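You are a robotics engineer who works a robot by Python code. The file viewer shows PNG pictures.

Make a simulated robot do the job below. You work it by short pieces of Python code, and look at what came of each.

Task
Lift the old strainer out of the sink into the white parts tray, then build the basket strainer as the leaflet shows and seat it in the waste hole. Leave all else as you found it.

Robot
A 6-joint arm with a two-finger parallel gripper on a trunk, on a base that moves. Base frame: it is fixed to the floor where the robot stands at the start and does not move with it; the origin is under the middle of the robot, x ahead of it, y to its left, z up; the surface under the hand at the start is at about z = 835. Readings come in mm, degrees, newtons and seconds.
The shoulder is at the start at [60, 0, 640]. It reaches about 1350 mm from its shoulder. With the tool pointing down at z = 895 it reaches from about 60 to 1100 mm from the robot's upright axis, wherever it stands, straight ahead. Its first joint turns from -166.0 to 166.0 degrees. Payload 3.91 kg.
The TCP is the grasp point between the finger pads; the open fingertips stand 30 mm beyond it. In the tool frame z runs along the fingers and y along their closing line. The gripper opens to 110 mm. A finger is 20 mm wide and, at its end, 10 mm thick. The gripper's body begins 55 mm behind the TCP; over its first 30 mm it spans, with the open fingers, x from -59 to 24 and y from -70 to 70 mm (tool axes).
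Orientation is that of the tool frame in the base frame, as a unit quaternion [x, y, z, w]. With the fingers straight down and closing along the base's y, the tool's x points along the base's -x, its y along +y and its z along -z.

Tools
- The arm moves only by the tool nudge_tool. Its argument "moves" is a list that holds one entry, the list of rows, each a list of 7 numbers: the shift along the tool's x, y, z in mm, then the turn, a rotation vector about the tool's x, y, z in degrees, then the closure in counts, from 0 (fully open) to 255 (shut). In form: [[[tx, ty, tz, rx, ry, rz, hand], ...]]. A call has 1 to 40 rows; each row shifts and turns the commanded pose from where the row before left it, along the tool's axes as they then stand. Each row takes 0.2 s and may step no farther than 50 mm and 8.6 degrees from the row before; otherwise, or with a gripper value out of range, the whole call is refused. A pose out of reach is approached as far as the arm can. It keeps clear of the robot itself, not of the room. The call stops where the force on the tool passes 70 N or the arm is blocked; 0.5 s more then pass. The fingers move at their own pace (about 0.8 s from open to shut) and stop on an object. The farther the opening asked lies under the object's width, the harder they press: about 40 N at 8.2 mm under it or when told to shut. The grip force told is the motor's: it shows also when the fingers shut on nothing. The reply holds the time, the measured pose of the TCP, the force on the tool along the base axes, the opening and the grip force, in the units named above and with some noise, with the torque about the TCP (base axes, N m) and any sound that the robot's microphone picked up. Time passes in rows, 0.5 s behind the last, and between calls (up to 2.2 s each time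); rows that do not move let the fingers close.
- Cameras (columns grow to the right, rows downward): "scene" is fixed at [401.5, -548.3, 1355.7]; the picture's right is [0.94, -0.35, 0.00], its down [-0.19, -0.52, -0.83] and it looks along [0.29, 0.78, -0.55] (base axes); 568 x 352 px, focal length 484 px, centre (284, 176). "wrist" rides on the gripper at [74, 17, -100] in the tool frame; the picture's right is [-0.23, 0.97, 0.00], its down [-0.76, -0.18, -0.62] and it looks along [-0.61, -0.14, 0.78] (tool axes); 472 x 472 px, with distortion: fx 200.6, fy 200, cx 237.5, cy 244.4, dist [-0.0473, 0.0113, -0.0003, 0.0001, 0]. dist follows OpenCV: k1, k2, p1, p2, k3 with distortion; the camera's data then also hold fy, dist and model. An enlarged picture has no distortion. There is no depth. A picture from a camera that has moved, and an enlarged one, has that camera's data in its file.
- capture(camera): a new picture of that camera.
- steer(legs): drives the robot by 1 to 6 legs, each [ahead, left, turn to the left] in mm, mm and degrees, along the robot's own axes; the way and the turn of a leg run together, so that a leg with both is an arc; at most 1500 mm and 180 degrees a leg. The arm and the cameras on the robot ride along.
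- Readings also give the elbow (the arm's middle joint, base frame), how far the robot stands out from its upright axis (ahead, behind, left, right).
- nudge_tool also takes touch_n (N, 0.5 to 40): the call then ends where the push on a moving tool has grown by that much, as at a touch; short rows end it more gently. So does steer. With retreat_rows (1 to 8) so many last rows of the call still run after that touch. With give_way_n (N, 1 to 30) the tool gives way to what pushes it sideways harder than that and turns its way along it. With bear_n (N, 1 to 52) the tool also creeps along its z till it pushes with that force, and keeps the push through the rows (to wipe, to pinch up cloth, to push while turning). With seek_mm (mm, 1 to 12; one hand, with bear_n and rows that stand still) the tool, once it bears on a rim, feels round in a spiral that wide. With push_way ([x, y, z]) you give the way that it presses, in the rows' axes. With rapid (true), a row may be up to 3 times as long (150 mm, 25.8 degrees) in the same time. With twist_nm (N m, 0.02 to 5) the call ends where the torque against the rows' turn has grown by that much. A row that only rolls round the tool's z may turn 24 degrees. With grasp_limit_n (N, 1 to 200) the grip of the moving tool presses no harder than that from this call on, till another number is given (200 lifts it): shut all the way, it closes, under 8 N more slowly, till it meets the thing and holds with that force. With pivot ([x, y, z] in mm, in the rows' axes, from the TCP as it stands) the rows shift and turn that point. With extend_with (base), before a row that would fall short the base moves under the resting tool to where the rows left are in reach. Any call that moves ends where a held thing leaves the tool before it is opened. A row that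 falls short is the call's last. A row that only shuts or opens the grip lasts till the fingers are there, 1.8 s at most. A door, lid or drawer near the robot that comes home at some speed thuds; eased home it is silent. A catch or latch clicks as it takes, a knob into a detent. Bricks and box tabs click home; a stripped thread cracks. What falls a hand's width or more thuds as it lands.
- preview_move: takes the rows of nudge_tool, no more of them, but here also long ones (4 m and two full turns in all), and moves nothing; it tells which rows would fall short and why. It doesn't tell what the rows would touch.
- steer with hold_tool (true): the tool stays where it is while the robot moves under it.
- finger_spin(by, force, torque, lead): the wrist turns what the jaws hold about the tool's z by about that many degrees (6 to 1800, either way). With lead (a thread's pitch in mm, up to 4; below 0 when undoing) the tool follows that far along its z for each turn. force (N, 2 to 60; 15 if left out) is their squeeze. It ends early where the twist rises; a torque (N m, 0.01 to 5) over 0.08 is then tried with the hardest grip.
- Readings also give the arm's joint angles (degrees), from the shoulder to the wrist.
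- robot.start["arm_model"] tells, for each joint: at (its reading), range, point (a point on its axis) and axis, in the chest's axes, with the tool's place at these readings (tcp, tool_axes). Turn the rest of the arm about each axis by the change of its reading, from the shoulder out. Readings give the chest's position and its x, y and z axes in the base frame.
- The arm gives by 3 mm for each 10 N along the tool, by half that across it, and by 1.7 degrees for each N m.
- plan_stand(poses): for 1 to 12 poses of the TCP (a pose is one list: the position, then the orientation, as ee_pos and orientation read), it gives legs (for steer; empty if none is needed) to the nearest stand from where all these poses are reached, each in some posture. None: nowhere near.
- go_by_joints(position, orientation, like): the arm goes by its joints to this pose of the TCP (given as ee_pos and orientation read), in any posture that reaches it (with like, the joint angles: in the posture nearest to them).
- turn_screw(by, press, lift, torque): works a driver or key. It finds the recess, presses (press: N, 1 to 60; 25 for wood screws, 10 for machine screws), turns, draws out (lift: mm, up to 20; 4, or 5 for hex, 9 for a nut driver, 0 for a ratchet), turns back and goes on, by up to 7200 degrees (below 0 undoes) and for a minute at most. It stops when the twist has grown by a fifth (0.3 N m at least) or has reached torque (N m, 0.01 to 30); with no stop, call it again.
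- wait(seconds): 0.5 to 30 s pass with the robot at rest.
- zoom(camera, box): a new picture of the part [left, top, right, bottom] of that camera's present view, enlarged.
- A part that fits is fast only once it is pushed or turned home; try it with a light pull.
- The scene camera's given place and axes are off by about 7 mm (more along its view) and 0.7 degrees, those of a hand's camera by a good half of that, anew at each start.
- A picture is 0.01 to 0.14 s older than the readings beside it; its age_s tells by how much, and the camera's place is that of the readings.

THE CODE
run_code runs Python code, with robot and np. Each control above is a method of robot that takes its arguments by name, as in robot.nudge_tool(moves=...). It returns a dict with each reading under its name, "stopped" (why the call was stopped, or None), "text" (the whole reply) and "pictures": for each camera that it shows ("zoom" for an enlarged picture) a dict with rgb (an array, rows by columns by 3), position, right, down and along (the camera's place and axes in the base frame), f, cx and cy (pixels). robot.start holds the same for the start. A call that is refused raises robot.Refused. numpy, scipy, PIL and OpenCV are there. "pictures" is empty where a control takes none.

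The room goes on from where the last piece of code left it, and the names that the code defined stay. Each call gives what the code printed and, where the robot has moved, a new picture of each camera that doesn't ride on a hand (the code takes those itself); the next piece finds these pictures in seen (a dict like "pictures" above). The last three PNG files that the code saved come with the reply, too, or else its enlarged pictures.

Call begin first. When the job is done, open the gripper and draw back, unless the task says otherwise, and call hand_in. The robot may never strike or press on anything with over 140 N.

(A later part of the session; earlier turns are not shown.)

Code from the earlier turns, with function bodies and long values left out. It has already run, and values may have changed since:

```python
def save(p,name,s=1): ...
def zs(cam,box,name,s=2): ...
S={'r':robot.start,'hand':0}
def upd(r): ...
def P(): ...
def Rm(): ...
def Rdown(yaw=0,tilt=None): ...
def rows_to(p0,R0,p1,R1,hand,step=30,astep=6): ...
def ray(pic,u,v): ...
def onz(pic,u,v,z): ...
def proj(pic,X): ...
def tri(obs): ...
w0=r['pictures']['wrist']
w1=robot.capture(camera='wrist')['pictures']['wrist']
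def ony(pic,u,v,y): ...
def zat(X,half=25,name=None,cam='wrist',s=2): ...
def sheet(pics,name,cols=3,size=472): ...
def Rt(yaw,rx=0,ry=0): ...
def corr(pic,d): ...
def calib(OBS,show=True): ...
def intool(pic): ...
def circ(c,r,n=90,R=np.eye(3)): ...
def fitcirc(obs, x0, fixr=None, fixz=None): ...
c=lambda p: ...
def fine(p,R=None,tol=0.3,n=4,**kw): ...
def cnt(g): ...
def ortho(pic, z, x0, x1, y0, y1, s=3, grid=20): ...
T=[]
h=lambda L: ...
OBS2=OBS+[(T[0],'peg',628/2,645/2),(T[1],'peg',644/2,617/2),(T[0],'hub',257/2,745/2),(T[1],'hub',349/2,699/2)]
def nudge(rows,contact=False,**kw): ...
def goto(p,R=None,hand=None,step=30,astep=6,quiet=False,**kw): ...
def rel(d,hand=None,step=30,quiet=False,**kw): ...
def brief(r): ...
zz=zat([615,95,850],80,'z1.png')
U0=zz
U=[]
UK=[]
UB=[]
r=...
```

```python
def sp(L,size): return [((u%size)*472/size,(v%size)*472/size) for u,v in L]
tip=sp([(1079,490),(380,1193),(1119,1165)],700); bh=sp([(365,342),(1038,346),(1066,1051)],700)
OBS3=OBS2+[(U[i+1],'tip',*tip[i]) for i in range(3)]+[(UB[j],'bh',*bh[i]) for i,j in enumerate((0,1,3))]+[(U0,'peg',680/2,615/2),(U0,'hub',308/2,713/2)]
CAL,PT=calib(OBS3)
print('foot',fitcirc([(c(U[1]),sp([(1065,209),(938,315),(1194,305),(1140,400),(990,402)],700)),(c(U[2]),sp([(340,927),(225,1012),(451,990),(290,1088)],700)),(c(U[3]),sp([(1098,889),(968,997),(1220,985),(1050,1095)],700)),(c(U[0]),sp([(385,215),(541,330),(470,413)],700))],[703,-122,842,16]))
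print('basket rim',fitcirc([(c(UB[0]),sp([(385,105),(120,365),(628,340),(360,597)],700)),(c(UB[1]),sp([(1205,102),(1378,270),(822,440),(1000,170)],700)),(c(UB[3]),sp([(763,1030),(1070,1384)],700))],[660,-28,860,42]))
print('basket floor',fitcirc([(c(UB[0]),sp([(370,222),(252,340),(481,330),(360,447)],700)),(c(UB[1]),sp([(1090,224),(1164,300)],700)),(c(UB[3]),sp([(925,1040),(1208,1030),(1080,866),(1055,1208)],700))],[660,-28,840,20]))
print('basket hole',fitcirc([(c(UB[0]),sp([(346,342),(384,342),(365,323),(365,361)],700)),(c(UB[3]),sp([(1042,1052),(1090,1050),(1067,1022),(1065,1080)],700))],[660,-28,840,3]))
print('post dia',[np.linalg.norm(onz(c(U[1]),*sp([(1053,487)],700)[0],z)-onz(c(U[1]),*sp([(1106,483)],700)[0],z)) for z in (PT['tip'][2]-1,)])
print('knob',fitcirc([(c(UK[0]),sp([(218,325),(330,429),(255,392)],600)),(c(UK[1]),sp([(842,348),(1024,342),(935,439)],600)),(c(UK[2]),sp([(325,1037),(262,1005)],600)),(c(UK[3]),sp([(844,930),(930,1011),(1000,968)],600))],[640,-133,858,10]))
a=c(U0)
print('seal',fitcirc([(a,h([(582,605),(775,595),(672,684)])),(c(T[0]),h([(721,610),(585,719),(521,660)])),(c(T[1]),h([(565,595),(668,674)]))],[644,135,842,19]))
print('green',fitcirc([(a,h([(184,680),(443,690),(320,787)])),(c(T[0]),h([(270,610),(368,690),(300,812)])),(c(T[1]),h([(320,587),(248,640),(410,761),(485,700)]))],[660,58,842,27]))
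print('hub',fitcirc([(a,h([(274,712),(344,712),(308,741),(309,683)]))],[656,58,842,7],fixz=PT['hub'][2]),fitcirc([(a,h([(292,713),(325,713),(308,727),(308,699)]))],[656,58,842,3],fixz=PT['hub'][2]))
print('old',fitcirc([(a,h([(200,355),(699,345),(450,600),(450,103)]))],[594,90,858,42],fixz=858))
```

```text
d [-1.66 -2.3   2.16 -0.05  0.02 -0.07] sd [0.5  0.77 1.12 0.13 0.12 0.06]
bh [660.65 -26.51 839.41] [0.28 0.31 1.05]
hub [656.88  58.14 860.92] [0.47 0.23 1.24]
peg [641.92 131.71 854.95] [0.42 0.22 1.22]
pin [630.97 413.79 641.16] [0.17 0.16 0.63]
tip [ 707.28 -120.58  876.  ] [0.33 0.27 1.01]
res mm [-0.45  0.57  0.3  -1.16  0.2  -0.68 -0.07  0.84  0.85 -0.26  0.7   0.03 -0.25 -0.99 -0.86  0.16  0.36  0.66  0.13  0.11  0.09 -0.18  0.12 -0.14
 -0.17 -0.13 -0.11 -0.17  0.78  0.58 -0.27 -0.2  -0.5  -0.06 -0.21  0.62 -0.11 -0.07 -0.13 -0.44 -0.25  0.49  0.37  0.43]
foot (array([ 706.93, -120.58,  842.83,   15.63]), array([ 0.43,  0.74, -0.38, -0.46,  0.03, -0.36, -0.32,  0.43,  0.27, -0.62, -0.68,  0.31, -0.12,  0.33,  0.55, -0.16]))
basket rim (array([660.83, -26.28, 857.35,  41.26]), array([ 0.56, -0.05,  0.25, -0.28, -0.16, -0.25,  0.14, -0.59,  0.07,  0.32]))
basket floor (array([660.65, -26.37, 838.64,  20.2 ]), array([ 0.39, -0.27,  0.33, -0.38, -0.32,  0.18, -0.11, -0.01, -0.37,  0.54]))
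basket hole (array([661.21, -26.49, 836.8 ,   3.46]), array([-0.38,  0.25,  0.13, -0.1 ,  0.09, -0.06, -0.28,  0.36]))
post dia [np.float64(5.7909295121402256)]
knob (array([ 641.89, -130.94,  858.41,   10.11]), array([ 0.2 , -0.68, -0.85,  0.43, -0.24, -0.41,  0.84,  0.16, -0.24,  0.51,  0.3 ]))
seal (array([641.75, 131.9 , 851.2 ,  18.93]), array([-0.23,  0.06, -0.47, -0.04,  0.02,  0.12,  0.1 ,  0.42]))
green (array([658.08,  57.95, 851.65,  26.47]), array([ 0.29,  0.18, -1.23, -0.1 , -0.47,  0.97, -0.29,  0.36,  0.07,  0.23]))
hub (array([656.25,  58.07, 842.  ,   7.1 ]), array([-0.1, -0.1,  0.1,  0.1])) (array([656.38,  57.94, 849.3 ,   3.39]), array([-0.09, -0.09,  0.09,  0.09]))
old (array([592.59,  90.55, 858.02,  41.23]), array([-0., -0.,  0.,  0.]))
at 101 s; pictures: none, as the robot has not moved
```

```python
O=np.array([554,72.2]);NU=np.array([0.982,0.187]);NT=np.array([-0.187,0.982])
ut=lambda X:np.array([(X[:2]-O)@NU,(X[:2]-O)@NT])
xy=lambda u,t:O+u*NU+t*NT
for z in (858,861,864):
    print(z,[ut(onz(c(U[1]),*p,z)) for p in sp([(900,598),(1399,505),(705,420),(760,540)],700)],[ut(onz(c(U[3]),*p,z)) for p in sp([(700,1272),(1080,1350)],700)],[ut(onz(c(U0),*p,z)) for p in h([(60,905),(800,765)])])
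print('leaf',[ut(onz(c(U0),*p,838)) for p in h([(300,875),(925,745)])])
goto([690,-110,950],Rdown(-50),step=25)
goto([690,-110,950],Rdown(25),hand=cnt(16),astep=8)
goto([690,-110,950],Rdown(100),astep=8)
goto([707.1,-120.6,915],Rdown(100),step=10)
z=zat(PT['tip'],39,'z1.png'); print(proj(c(z),PT['tip'])*2)
zo=zat(PT['tip'],45,'z2.png',cam='scene')
```

```text
858 [array([ 140.19, -246.34]), array([ 140.1 , -182.98]), array([ 107.06, -261.21]), array([ 126.49, -260.69])] [array([  76.08, -262.04]), array([ 127.07, -261.49])] [array([ 138.24, -108.4 ]), array([137.68,  61.81])]
861 [array([ 137.53, -245.55]), array([ 137.44, -183.32]), array([ 104.99, -260.16]), array([ 124.07, -259.65])] [array([  75.82, -259.34]), array([ 125.91, -258.8 ])] [array([ 135.63, -106.2 ]), array([135.09,  61.33])]
864 [array([ 134.87, -244.76]), array([ 134.78, -183.66]), array([ 102.92, -259.1 ]), array([ 121.65, -258.6 ])] [array([  75.56, -256.64]), array([ 124.76, -256.11])] [array([ 133.03, -103.99]), array([132.5 ,  60.84])]
leaf [array([160.4 , -59.54]), array([155.96,  93.28])]
t 102.4 p [689.6, -110.3, 950.3] aim [ 689.9 -110.1  950.1] z [-0.2  0.2] yaw -50.1 F [0.0, 0.1, 0.8] T [0.02, -0.03, -0.02] gap 109.7 gf 0.0 stop None
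t 105.0 p [689.6, -110.5, 950.0] aim [ 689.9 -110.1  950. ] z [-0.2  0.2] yaw 24.8 F [-0.4, -0.7, -0.3] T [0.0, 0.01, 0.0] gap 32.4 gf 0.0 stop None
t 107.8 p [689.6, -110.0, 949.7] aim [ 689.9 -110.   949.9] z [-0.1  0.1] yaw 99.8 F [0.3, -0.1, -0.8] T [-0.01, 0.01, 0.01] gap 15.6 gf 0.0 stop None
t 109.3 p [706.1, -120.9, 914.9] aim [ 706.9 -120.7  915. ] z [-0.1  0.1] yaw 99.7 F [0.3, 0.4, -0.5] T [0.01, 0.03, -0.01] gap 15.6 gf 0.0 stop None
[[499.1  497.21]]
at 109 s; pictures: scene, z1.png, z2.png
```

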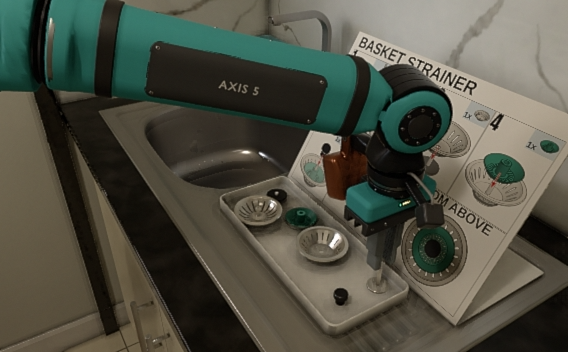

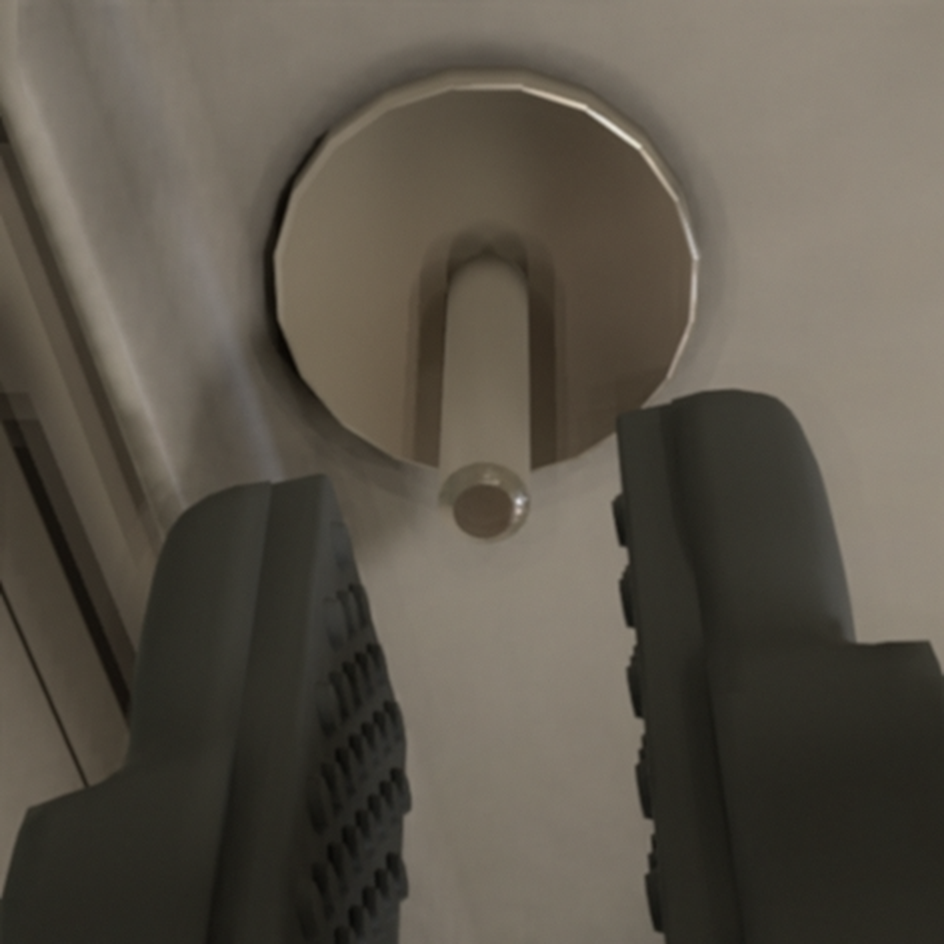

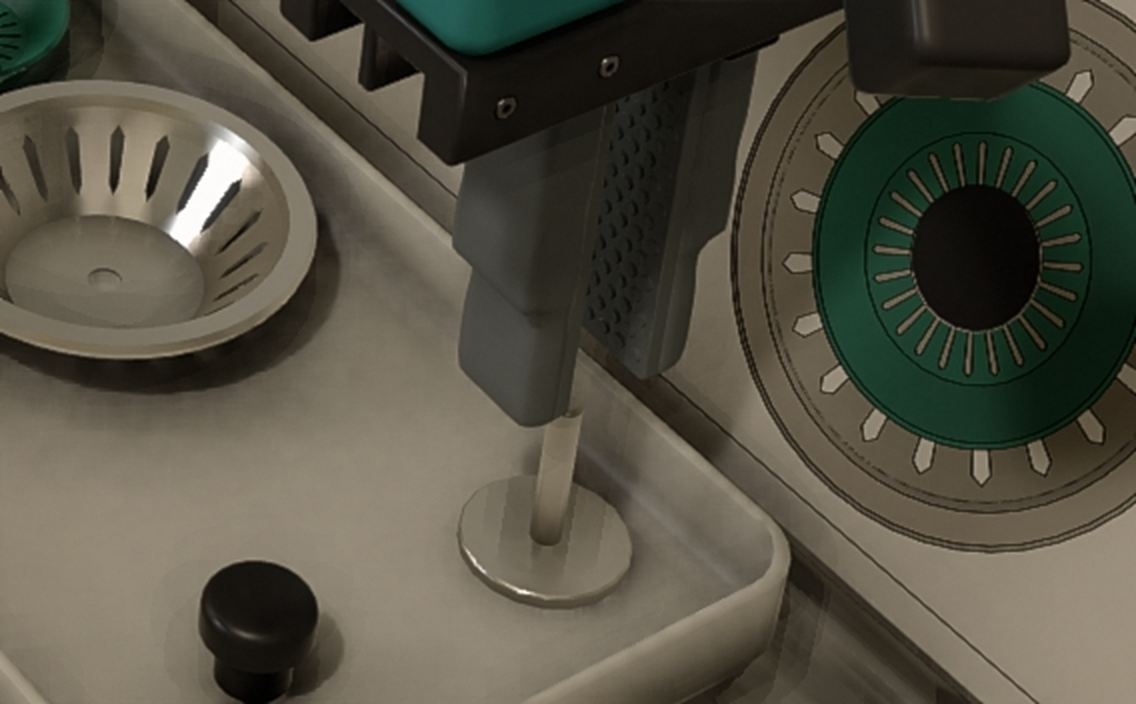

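```python
Zp=z; print(onz(c(z),483/2,511/2,876), fitcirc([(c(z),h([(277,265),(697,262),(490,88),(350,425),(610,435)]))],[707,-120,842,16],fixz=842.5))
goto([707.8,-119.8,888],step=4,touch_n=4)
z=zat(PT['tip'],39,'z1.png')
r=nudge([[0,0,0,0,0,0,255]]*3,grasp_limit_n=15,contact=True); brief(r)
r=rel([0,0,7],step=3)
Zheld=zat(P()+[0,0,-20],50,'z2.png')
```

```text
[ 708.36 -119.64  876.  ] (array([ 707.94, -119.53,  842.02,   15.58]), array([ 0.24,  0.24, -0.24, -0.12, -0.12]))
t 111.2 p [706.6, -119.5, 889.1] aim [ 707.6 -119.7  888.2] z [-0.1 -0.1] yaw 99.7 F [0.4, -0.2, 0.1] T [0.02, 0.0, -0.01] gap 15.6 gf 0.0 stop None
t 112.5 p [707.5, -119.1, 887.4] aim [ 707.6 -119.7  888.2] z [-0.2 -0. ] yaw 100.0 F [-0.6, 0.7, 0.5] T [-0.01, 0.0, 0.0] gap 4.8 gf 17.5 stop None
   | mean force: [-0.02, -0.01, 0.36]
t 113.6 p [708.7, -118.4, 895.2] aim [ 707.8 -119.5  895.2] z [-0.2 -0. ] yaw 100.0 F [0.2, 0.8, 0.2] T [0.03, -0.01, -0.04] gap 4.8 gf 17.2 stop None
at 114 s; pictures: scene, z1.png, z2.png
```

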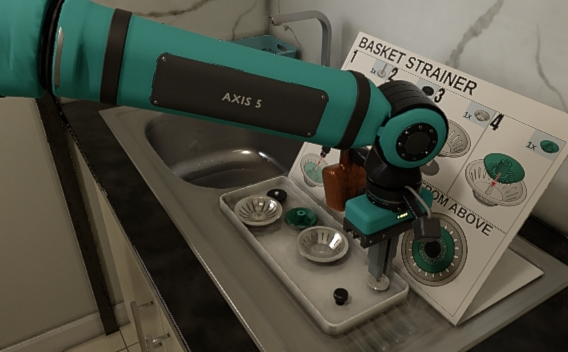

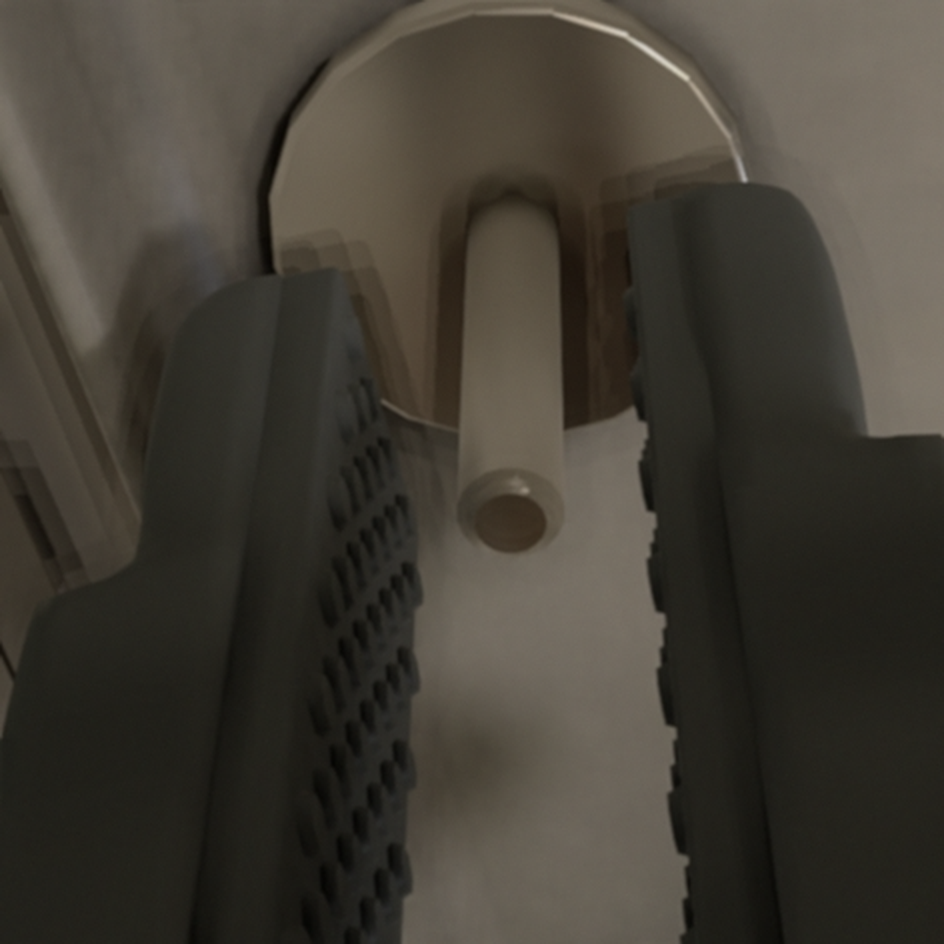

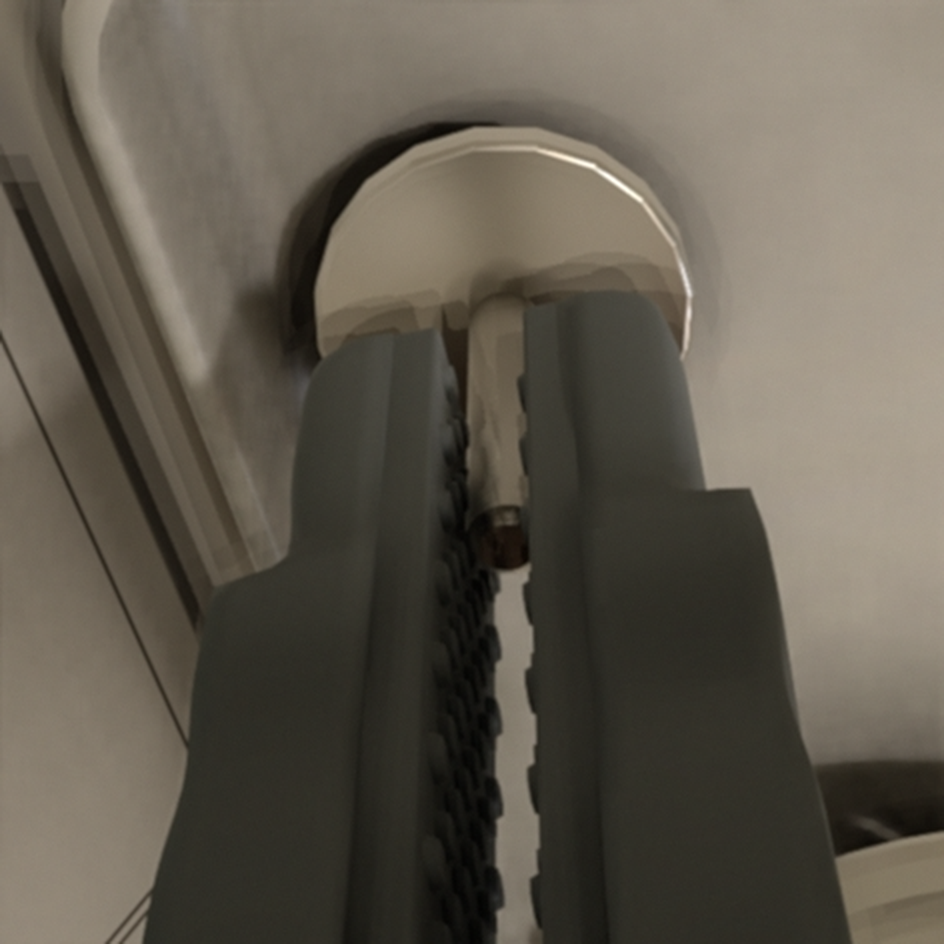

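```python
q=corr(intool(Zheld),CAL)
print(onz(q,507/2,548/2,11.4),fitcirc([(q,h([(316,300),(690,300),(500,147),(365,190),(640,198)]))],[0,0,45,16],fixz=45))
tg=xy(92,-185);print(tg)
goto([*tg,896],step=8)
goto([*tg,884],step=1.5,touch_n=3)
r=nudge([[0,0,0,0,0,0,255]]*3,contact=True); brief(r)
r=nudge([[0,0,0,0,0,0,cnt(9)]]*2,contact=True); brief(r)
r=nudge([[0,0,0,0,0,0,cnt(24)]]*2); brief(r)
z=zat([*tg,860],45,'z1.png')
```

```text
[ 1.06 -0.19 11.4 ] (array([ 0.8 , -0.46, 45.  , 15.87]), array([-0.2 ,  0.08, -0.28,  0.4 , -0.  ]))
[678.94 -92.27]
t 115.2 p [679.3, -91.2, 895.1] aim [679.  -92.1 895.8] z [-0.2 -0. ] yaw 100.0 F [1.1, 0.1, 0.2] T [0.02, 0.05, -0.02] gap 4.9 gf 14.1 stop None
t 116.4 p [679.3, -91.2, 895.0] aim [679.1 -91.7 895. ] z [-0.2 -0. ] yaw 100.0 F [0.1, -0.4, -0.1] T [0.0, -0.01, 0.0] gap 4.9 gf 13.6 stop stopped in row 3: the force on the tool changed by as much as was asked; the commanded pose now lies on the row's line, as far along as the tool got
   | stopped in row 3: the force on the tool changed by as much as was asked; the commanded pose now lies on the row's line, as far along as the tool got
t 117.0 p [679.3, -91.2, 895.0] aim [679.1 -91.7 895. ] z [-0.2 -0. ] yaw 100.0 F [0.8, -0.1, 1.3] T [-0.03, 0.01, 0.03] gap 4.9 gf 13.9 stop None
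   | mean force: [0.25, -0.24, 0.73]
t 117.8 p [679.2, -91.1, 894.7] aim [679.1 -91.7 895. ] z [-0.2 -0. ] yaw 100.0 F [-0.3, -0.3, 0.5] T [-0.01, -0.01, 0.03] gap 8.1 gf 0.1 stop None
   | mean force: [0.29, 0.01, 0.33]
t 118.6 p [679.2, -91.0, 895.2] aim [679.1 -91.5 895.1] z [ 0.2 -0.1] yaw 100.0 F [-0.5, 0.6, -0.3] T [-0.02, 0.02, 0.0] gap 24.1 gf 0.3 stop None
   | mean force: [-0.21, 0.08, 0.11]
at 119 s; pictures: scene, z1.png
```

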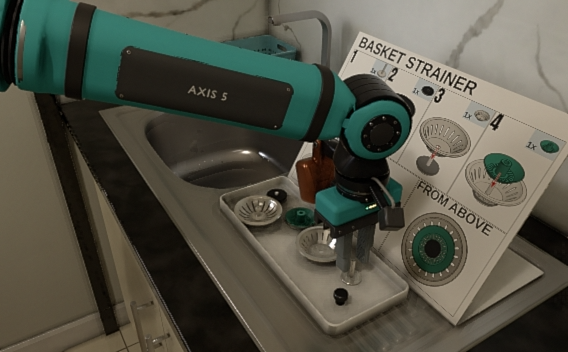

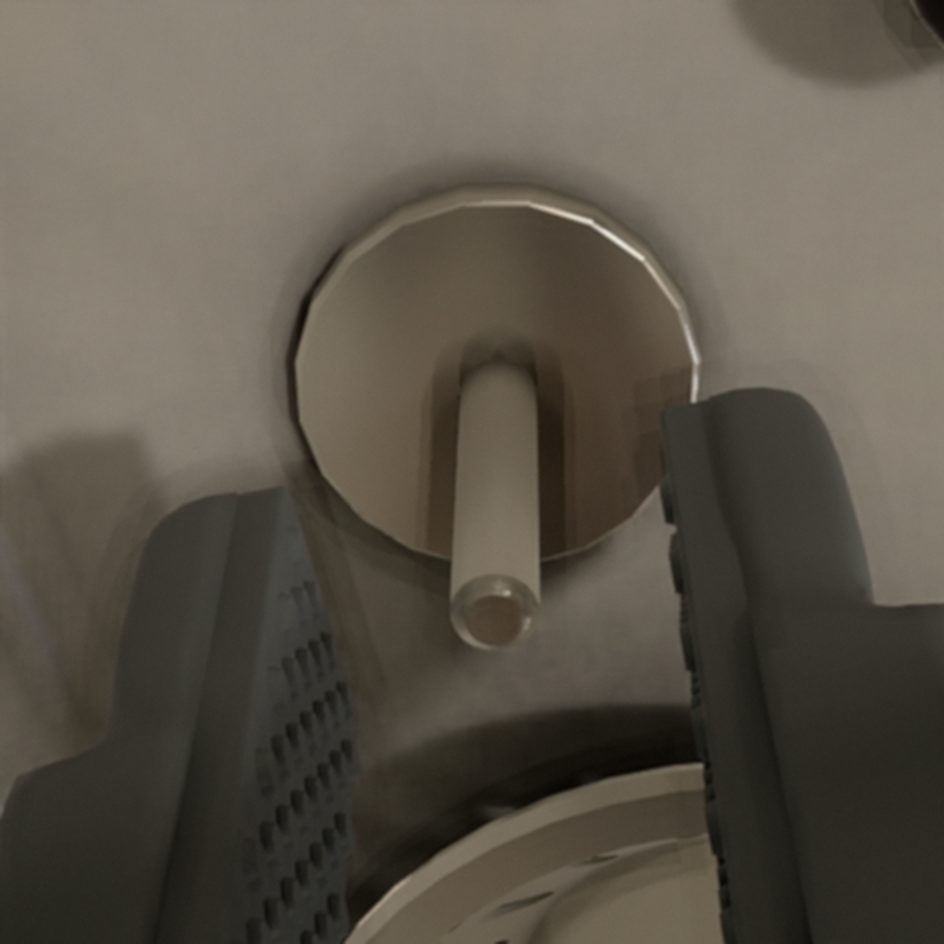

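```python
Zp2=z
for zt in (842.5,846,850):
    f=fitcirc([(c(z),h([(296,365),(698,362),(500,204),(365,520),(640,512),(345,262),(640,258)]))],[679,-92,842,16],fixz=zt)
    print(zt,f,onz(c(z),494/2,622/2,zt+33.5))
rel([0,0,25],step=5)
zo=zat([679,-92,860],40,'z2.png',cam='scene')
```

```text
842.5 (array([678.72, -91.77, 841.74,  15.72]), array([ 0.16,  0.22, -0.24, -0.21,  0.01,  0.18, -0.12])) [679.02 -91.99 876.  ]
846 (array([678.66, -93.5 , 840.94,  15.36]), array([ 0.16,  0.21, -0.24, -0.2 ,  0.01,  0.17, -0.11])) [678.92 -94.2  879.5 ]
850 (array([ 678.58,  -95.47, -243.69,   14.94]), array([ 0.15,  0.21, -0.23, -0.2 ,  0.01,  0.17, -0.11])) [678.81 -96.74 883.5 ]
t 120.1 p [678.3, -91.8, 921.9] aim [678.9 -91.6 920.5] z [ 0.2 -0.1] yaw 99.8 F [0.1, 0.5, 0.4] T [0.02, -0.02, 0.0] gap 24.1 gf 0.0 stop None
at 120 s; pictures: scene, z2.png
```

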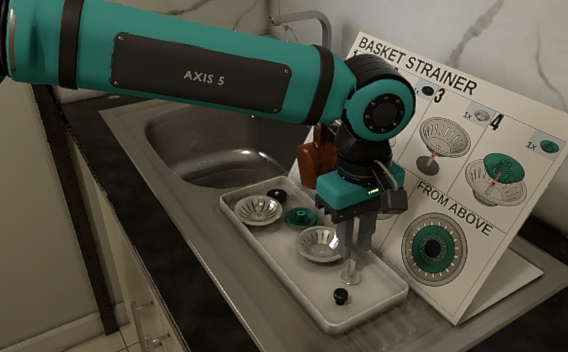

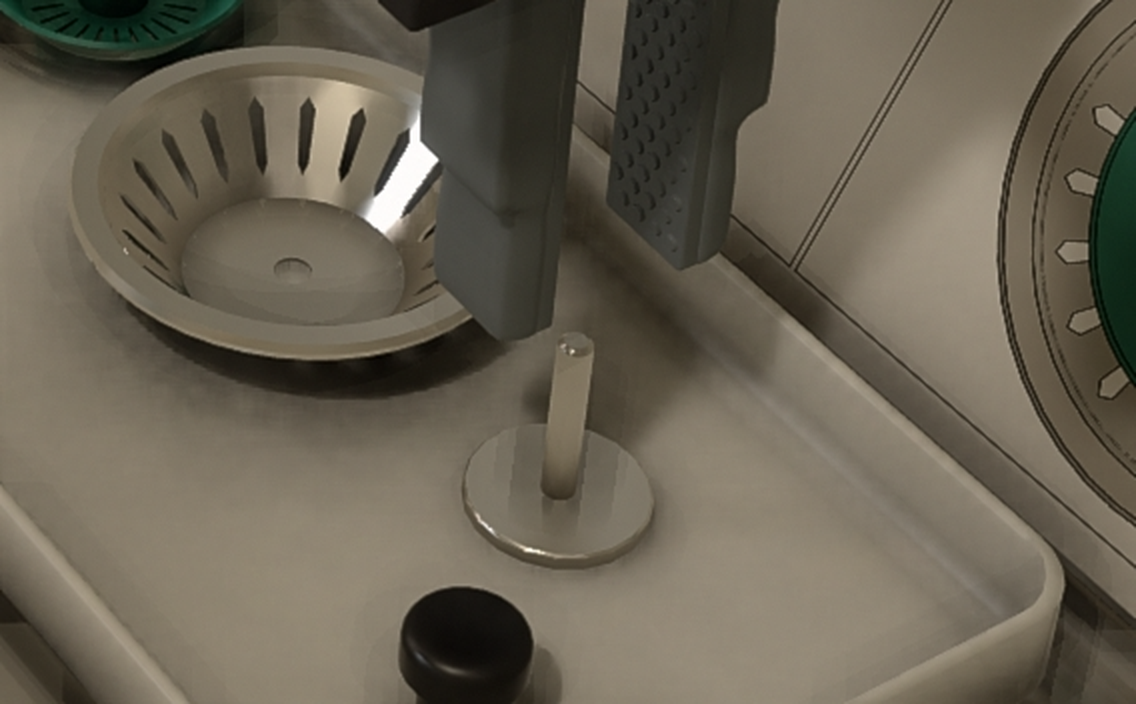

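```python
POST=np.array([678.9,-91.9,876.])
X,e=tri([(c(w0),375/2,523/2),(c(w1),152/2,611/2)]);print(ut(X),X[2],e)
X,e=tri([(c(w0),825/2,465/2),(c(w1),377/2,597/2)]);print(ut(X),X[2],e)
goto([660,-60,950],Rdown(80),step=20)
goto([641.8,131.8,950],Rdown(55),hand=cnt(46),step=25)
goto([641.8,131.8,905],Rdown(55),step=10,touch_n=8)
Zs=zat([641.8,131.8,851],50,'z1.png'); print(proj(c(Zs),[641.8,131.8,855])*2)
zo=zat([641.8,131.8,851],30,'z2.png',cam='scene')
```

```text
[ 180.31 -241.51] 901.9151344342584 [0.15, 0.15]
[212.35  74.47] 951.173796217717 [2.31, 2.31]
t 121.4 p [659.1, -61.0, 950.6] aim [659.8 -60.2 950.1] z [0.1 0.2] yaw 80.0 F [-1.3, 0.0, 0.0] T [-0.04, -0.01, 0.0] gap 24.1 gf 0.1 stop None
t 123.9 p [641.2, 132.0, 950.1] aim [641.7 131.8 950. ] z [-0.  -0.2] yaw 55.3 F [1.4, 0.5, 0.5] T [-0.02, 0.01, 0.04] gap 45.9 gf 0.1 stop None
t 126.2 p [640.7, 132.4, 905.6] aim [641.6 131.9 905.1] z [-0.  -0.2] yaw 55.3 F [-0.3, 0.7, -0.1] T [0.0, 0.03, 0.0] gap 45.9 gf 0.0 stop None
[[495.45 515.83]]
at 126 s; pictures: scene, z1.png, z2.png
```

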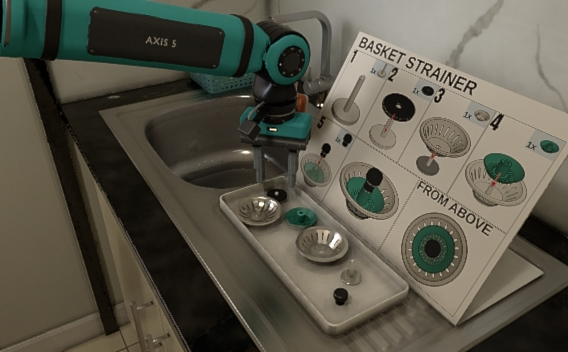

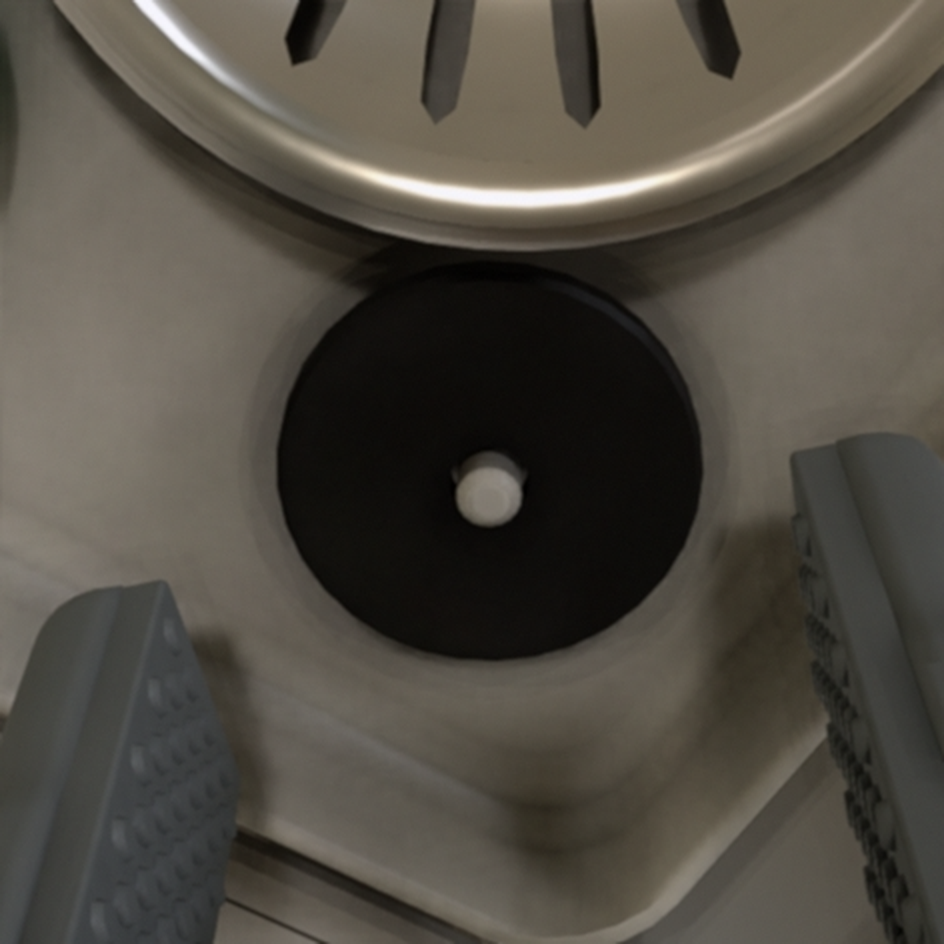

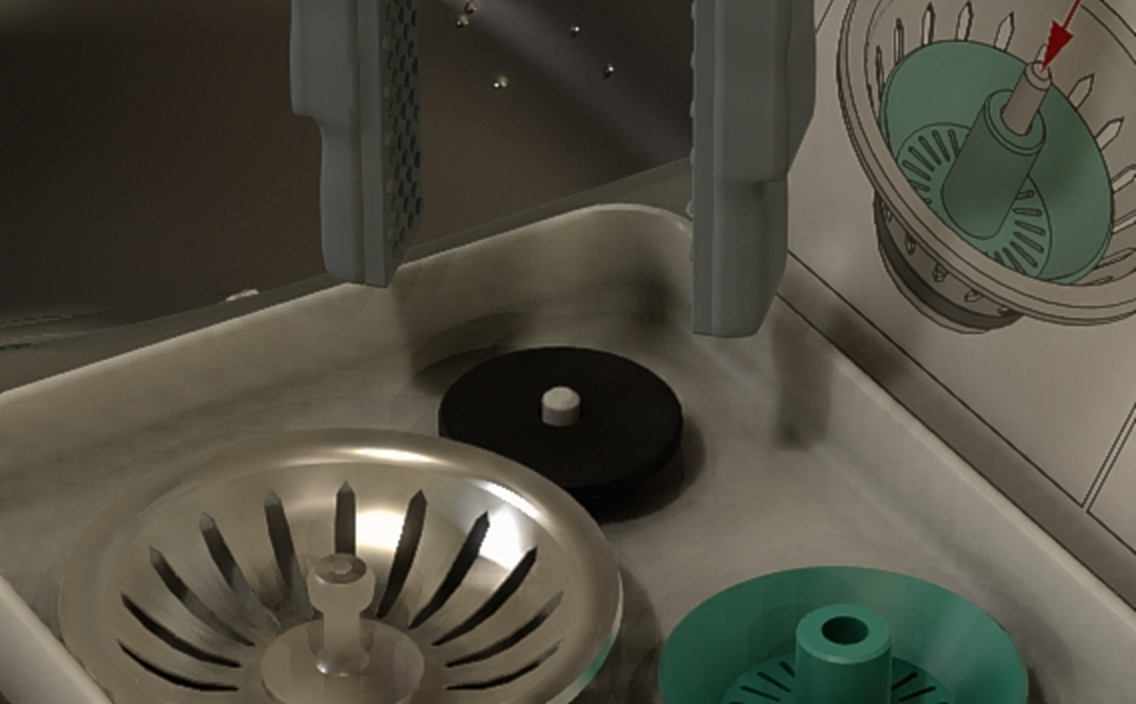

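```python
print(fitcirc([(c(Zs),h([(277,462),(703,462),(490,660),(340,600),(640,600)]))],[641,131,851,19],fixz=851), onz(c(Zs),489/2,498/2,855))
goto([610,120,950],Rdown(55),step=20)
goto([610,120,950],Rdown(-35),astep=8)
goto([610,120,950],Rdown(-125),astep=8)
goto([641.5,131.5,930],Rdown(-125),step=15)
goto([641.5,131.5,898],Rdown(-125),step=8,touch_n=8)
Zs2=zat([641.8,131.8,851],50,'z1.png'); print(proj(c(Zs2),[641.8,131.8,855])*2)
zo=zat([641.8,131.8,851],30,'z2.png',cam='scene')
```

```text
(array([640.86, 130.32, 851.  ,  18.79]), array([ 0.05,  0.02,  0.17, -0.15, -0.1 ])) [640.91 130.22 855.  ]
t 127.4 p [610.7, 118.7, 950.3] aim [610.1 119.7 950.1] z [0.  0.2] yaw 54.9 F [-0.1, -0.3, -0.5] T [0.01, 0.03, 0.02] gap 45.9 gf 0.1 stop None
t 130.4 p [610.3, 119.0, 950.6] aim [610.1 119.8 950.1] z [-0.1  0.1] yaw -35.0 F [-0.4, 0.3, -0.8] T [-0.03, -0.01, 0.0] gap 45.9 gf 0.1 stop None
t 133.4 p [609.6, 118.9, 950.5] aim [609.9 119.8 950.1] z [0.  0.2] yaw -125.3 F [-0.5, 0.4, 0.2] T [-0.03, 0.0, 0.01] gap 45.9 gf 0.1 stop None
t 134.5 p [641.2, 131.5, 930.2] aim [641.4 131.5 930. ] z [-0.2  0.2] yaw -125.1 F [-0.9, 0.0, 0.7] T [0.01, -0.02, 0.04] gap 45.9 gf 0.0 stop None
t 136.5 p [642.8, 130.8, 897.9] aim [641.8 131.4 898. ] z [-0.1  0.1] yaw -125.1 F [0.5, -0.5, -0.3] T [0.0, 0.01, 0.02] gap 45.9 gf 0.0 stop None
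[[492.79 516.96]]
at 136 s; pictures: scene, z1.png, z2.png
```

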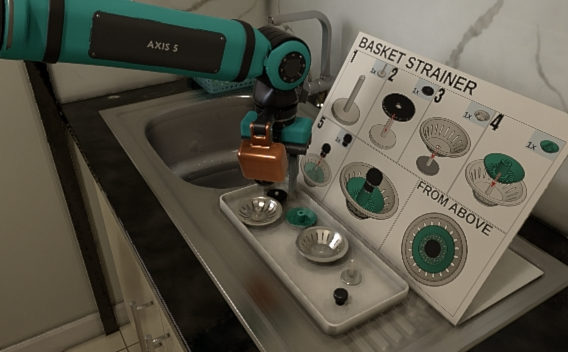

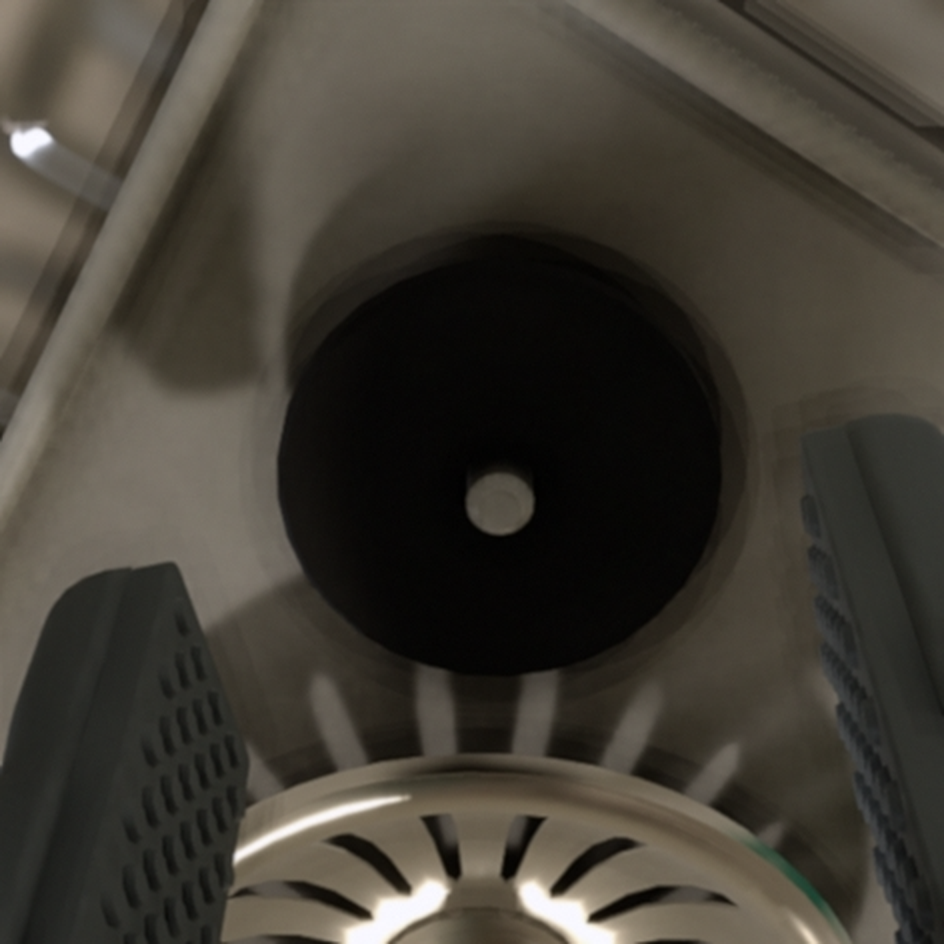

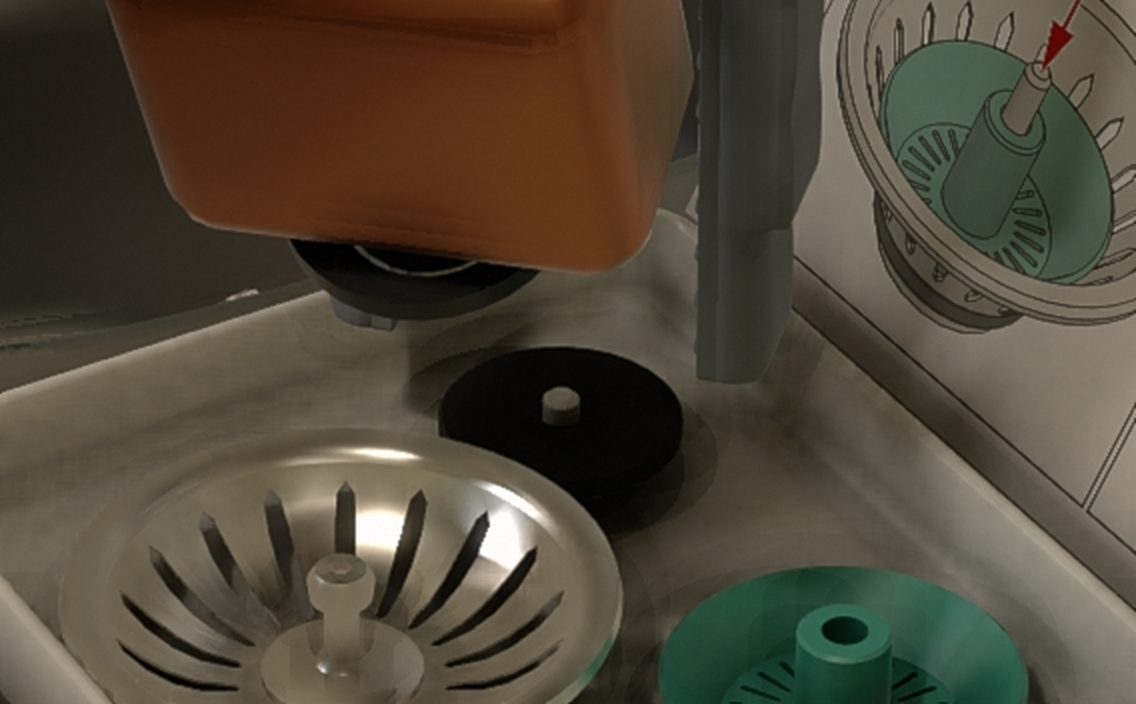

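```python
X,e=tri([(c(Zs),489/2,498/2),(c(Zs2),500/2,505/2)]);print(X,e)
print(fitcirc([(c(Zs),h([(277,462),(703,462),(490,660),(340,600),(640,600)])),(c(Zs2),h([(278,465),(721,455),(500,675),(345,615),(655,612)]))],[641,131,851,19]))
print(onz(c(Zs2),500/2,505/2,X[2]))
goto([X[0],X[1],X[2]+30-4-5.5],step=3,touch_n=6)
z=zat([641.8,131.8,851],60,'z1.png')
zo=zat([641.8,131.8,851],30,'z2.png',cam='scene')
```

```text
[641.95 131.14 852.29] [0.03, 0.03]
(array([641.73, 131.06, 848.67,  19.1 ]), array([-0.02,  0.06,  0.17, -0.19, -0.07, -0.02,  0.15,  0.22, -0.15, -0.15]))
[641.97 131.13 852.29]
t 138.7 p [641.3, 129.1, 875.0] aim [641.8 130.7 873.2] z [-0.2  0. ] yaw -125.1 F [-0.8, 0.5, 0.2] T [0.0, -0.02, 0.02] gap 45.9 gf 0.0 stop None
at 139 s; pictures: scene, z1.png, z2.png
```

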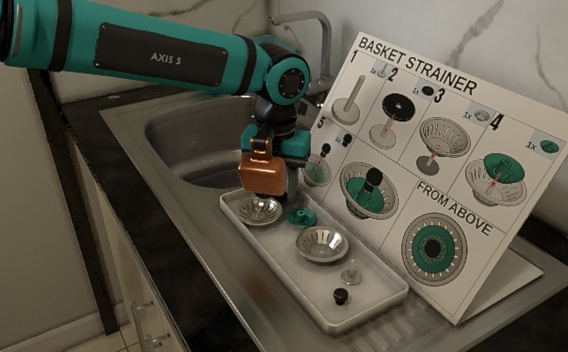

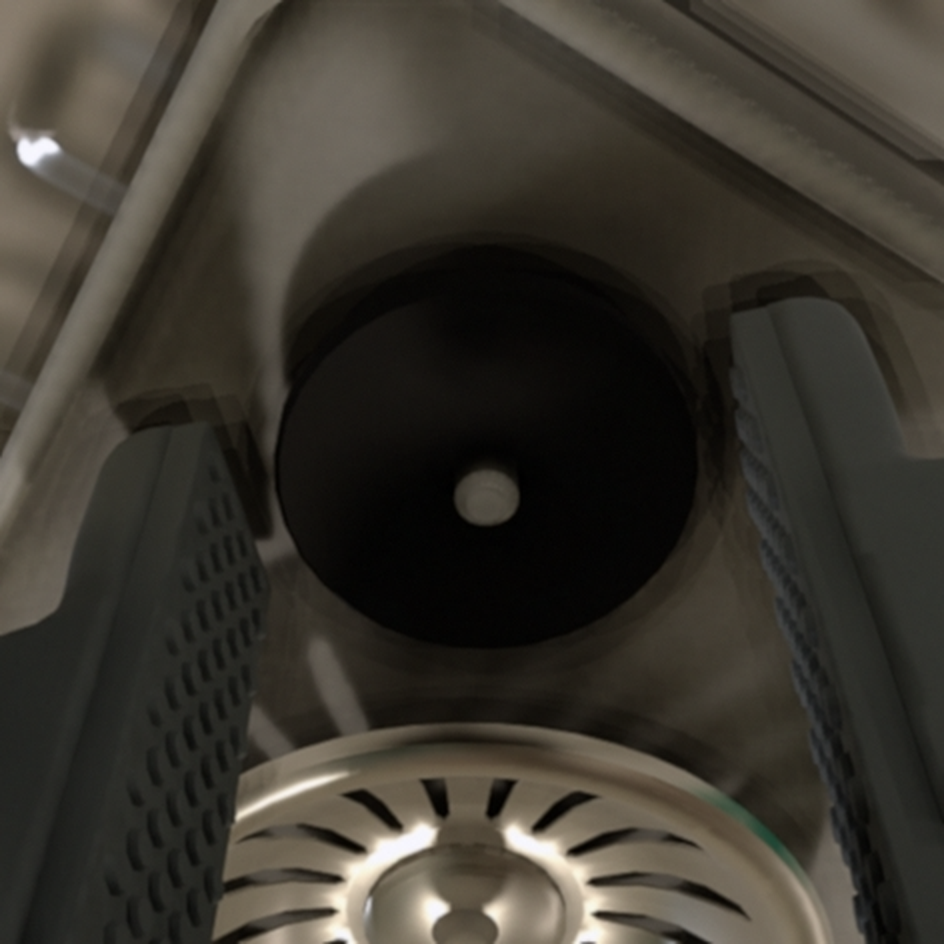

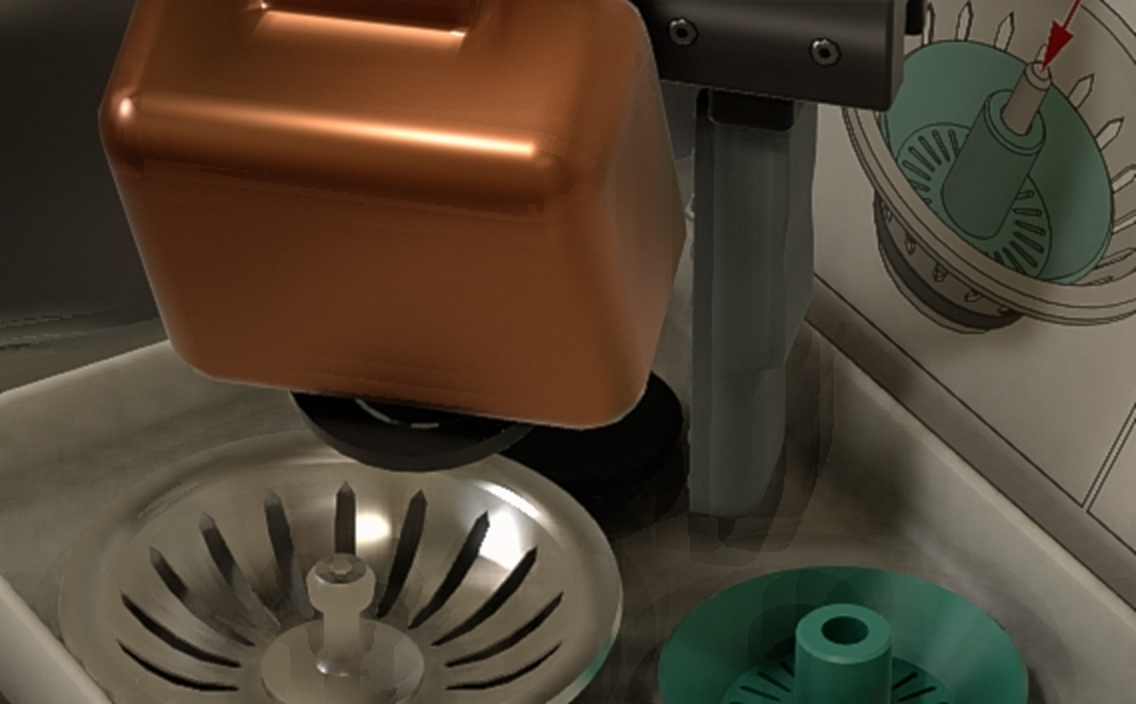

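```python
q=corr(intool(z),CAL)
print(onz(q,487/2,497/2,875-852.5),fitcirc([(q,h([(276,465),(697,455),(490,647),(340,590),(640,592)]))],[0,0,26,19],fixr=19.0))
r=goto([642,131.4,873.0]); r=nudge([[0,0,0,0,0,0,S['hand']]]*3); brief(r)
```

```text
[ 0.24 -0.14 22.5 ] (array([ 1.19,  0.24, 23.66, 19.  ]), array([ 0.22, -0.17,  0.11, -0.34,  0.16]))
t 139.7 p [640.8, 131.7, 872.4] aim [641.8 131.5 872.9] z [-0.1  0.1] yaw -125.1 F [0.0, -0.5, -0.7] T [-0.03, -0.06, -0.05] gap 45.9 gf 0.1 stop None
t 140.3 p [640.8, 131.7, 872.4] aim [641.6 131.5 872.8] z [-0.1  0.1] yaw -125.1 F [0.3, -0.6, 0.0] T [-0.02, -0.01, -0.01] gap 45.9 gf 0.1 stop None
   | mean force: [0.01, -0.09, -0.06]
at 140 s; pictures: scene
```

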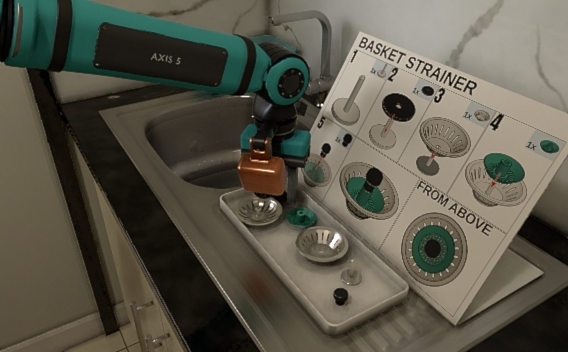

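```python
r=goto([641.8,131.0,874.3])
r=nudge([[0,0,0,0,0,0,255]]*2,grasp_limit_n=12,contact=True); brief(r)
r=nudge([[0,0,0,0,0,0,255]]*3,contact=True); brief(r)
Pg=P().copy()
z=zat([641.8,131.8,851],50,'z1.png')
r=rel([0,0,12],step=2,touch_n=8)
Zsh=zat(P()+[0,0,-25],45,'z2.png')
```

```text
t 140.9 p [641.6, 131.4, 873.2] aim [641.8 131.1 874.1] z [-0.1  0.1] yaw -125.1 F [-0.3, -0.3, -1.0] T [0.03, 0.02, -0.04] gap 45.9 gf 0.0 stop None
t 142.0 p [641.8, 131.5, 873.1] aim [641.8 131.1 874.1] z [0.1 0.1] yaw -125.1 F [0.2, -0.2, -1.1] T [0.04, -0.01, 0.02] gap 37.3 gf 10.5 stop None
   | mean force: [0.2, 0.36, 0.04]
t 142.7 p [641.8, 131.5, 873.1] aim [641.8 131.1 874.1] z [0.1 0.1] yaw -125.1 F [0.4, -0.5, 0.4] T [0.0, -0.02, -0.04] gap 37.3 gf 10.6 stop None
   | mean force: [0.44, 0.05, 0.08]
t 145.2 p [641.8, 131.8, 885.7] aim [641.8 131.2 886. ] z [0.1 0.1] yaw -125.1 F [-0.2, -0.2, -0.7] T [0.0, 0.03, 0.03] gap 37.3 gf 10.6 stop None
at 145 s; pictures: scene, z1.png, z2.png
```

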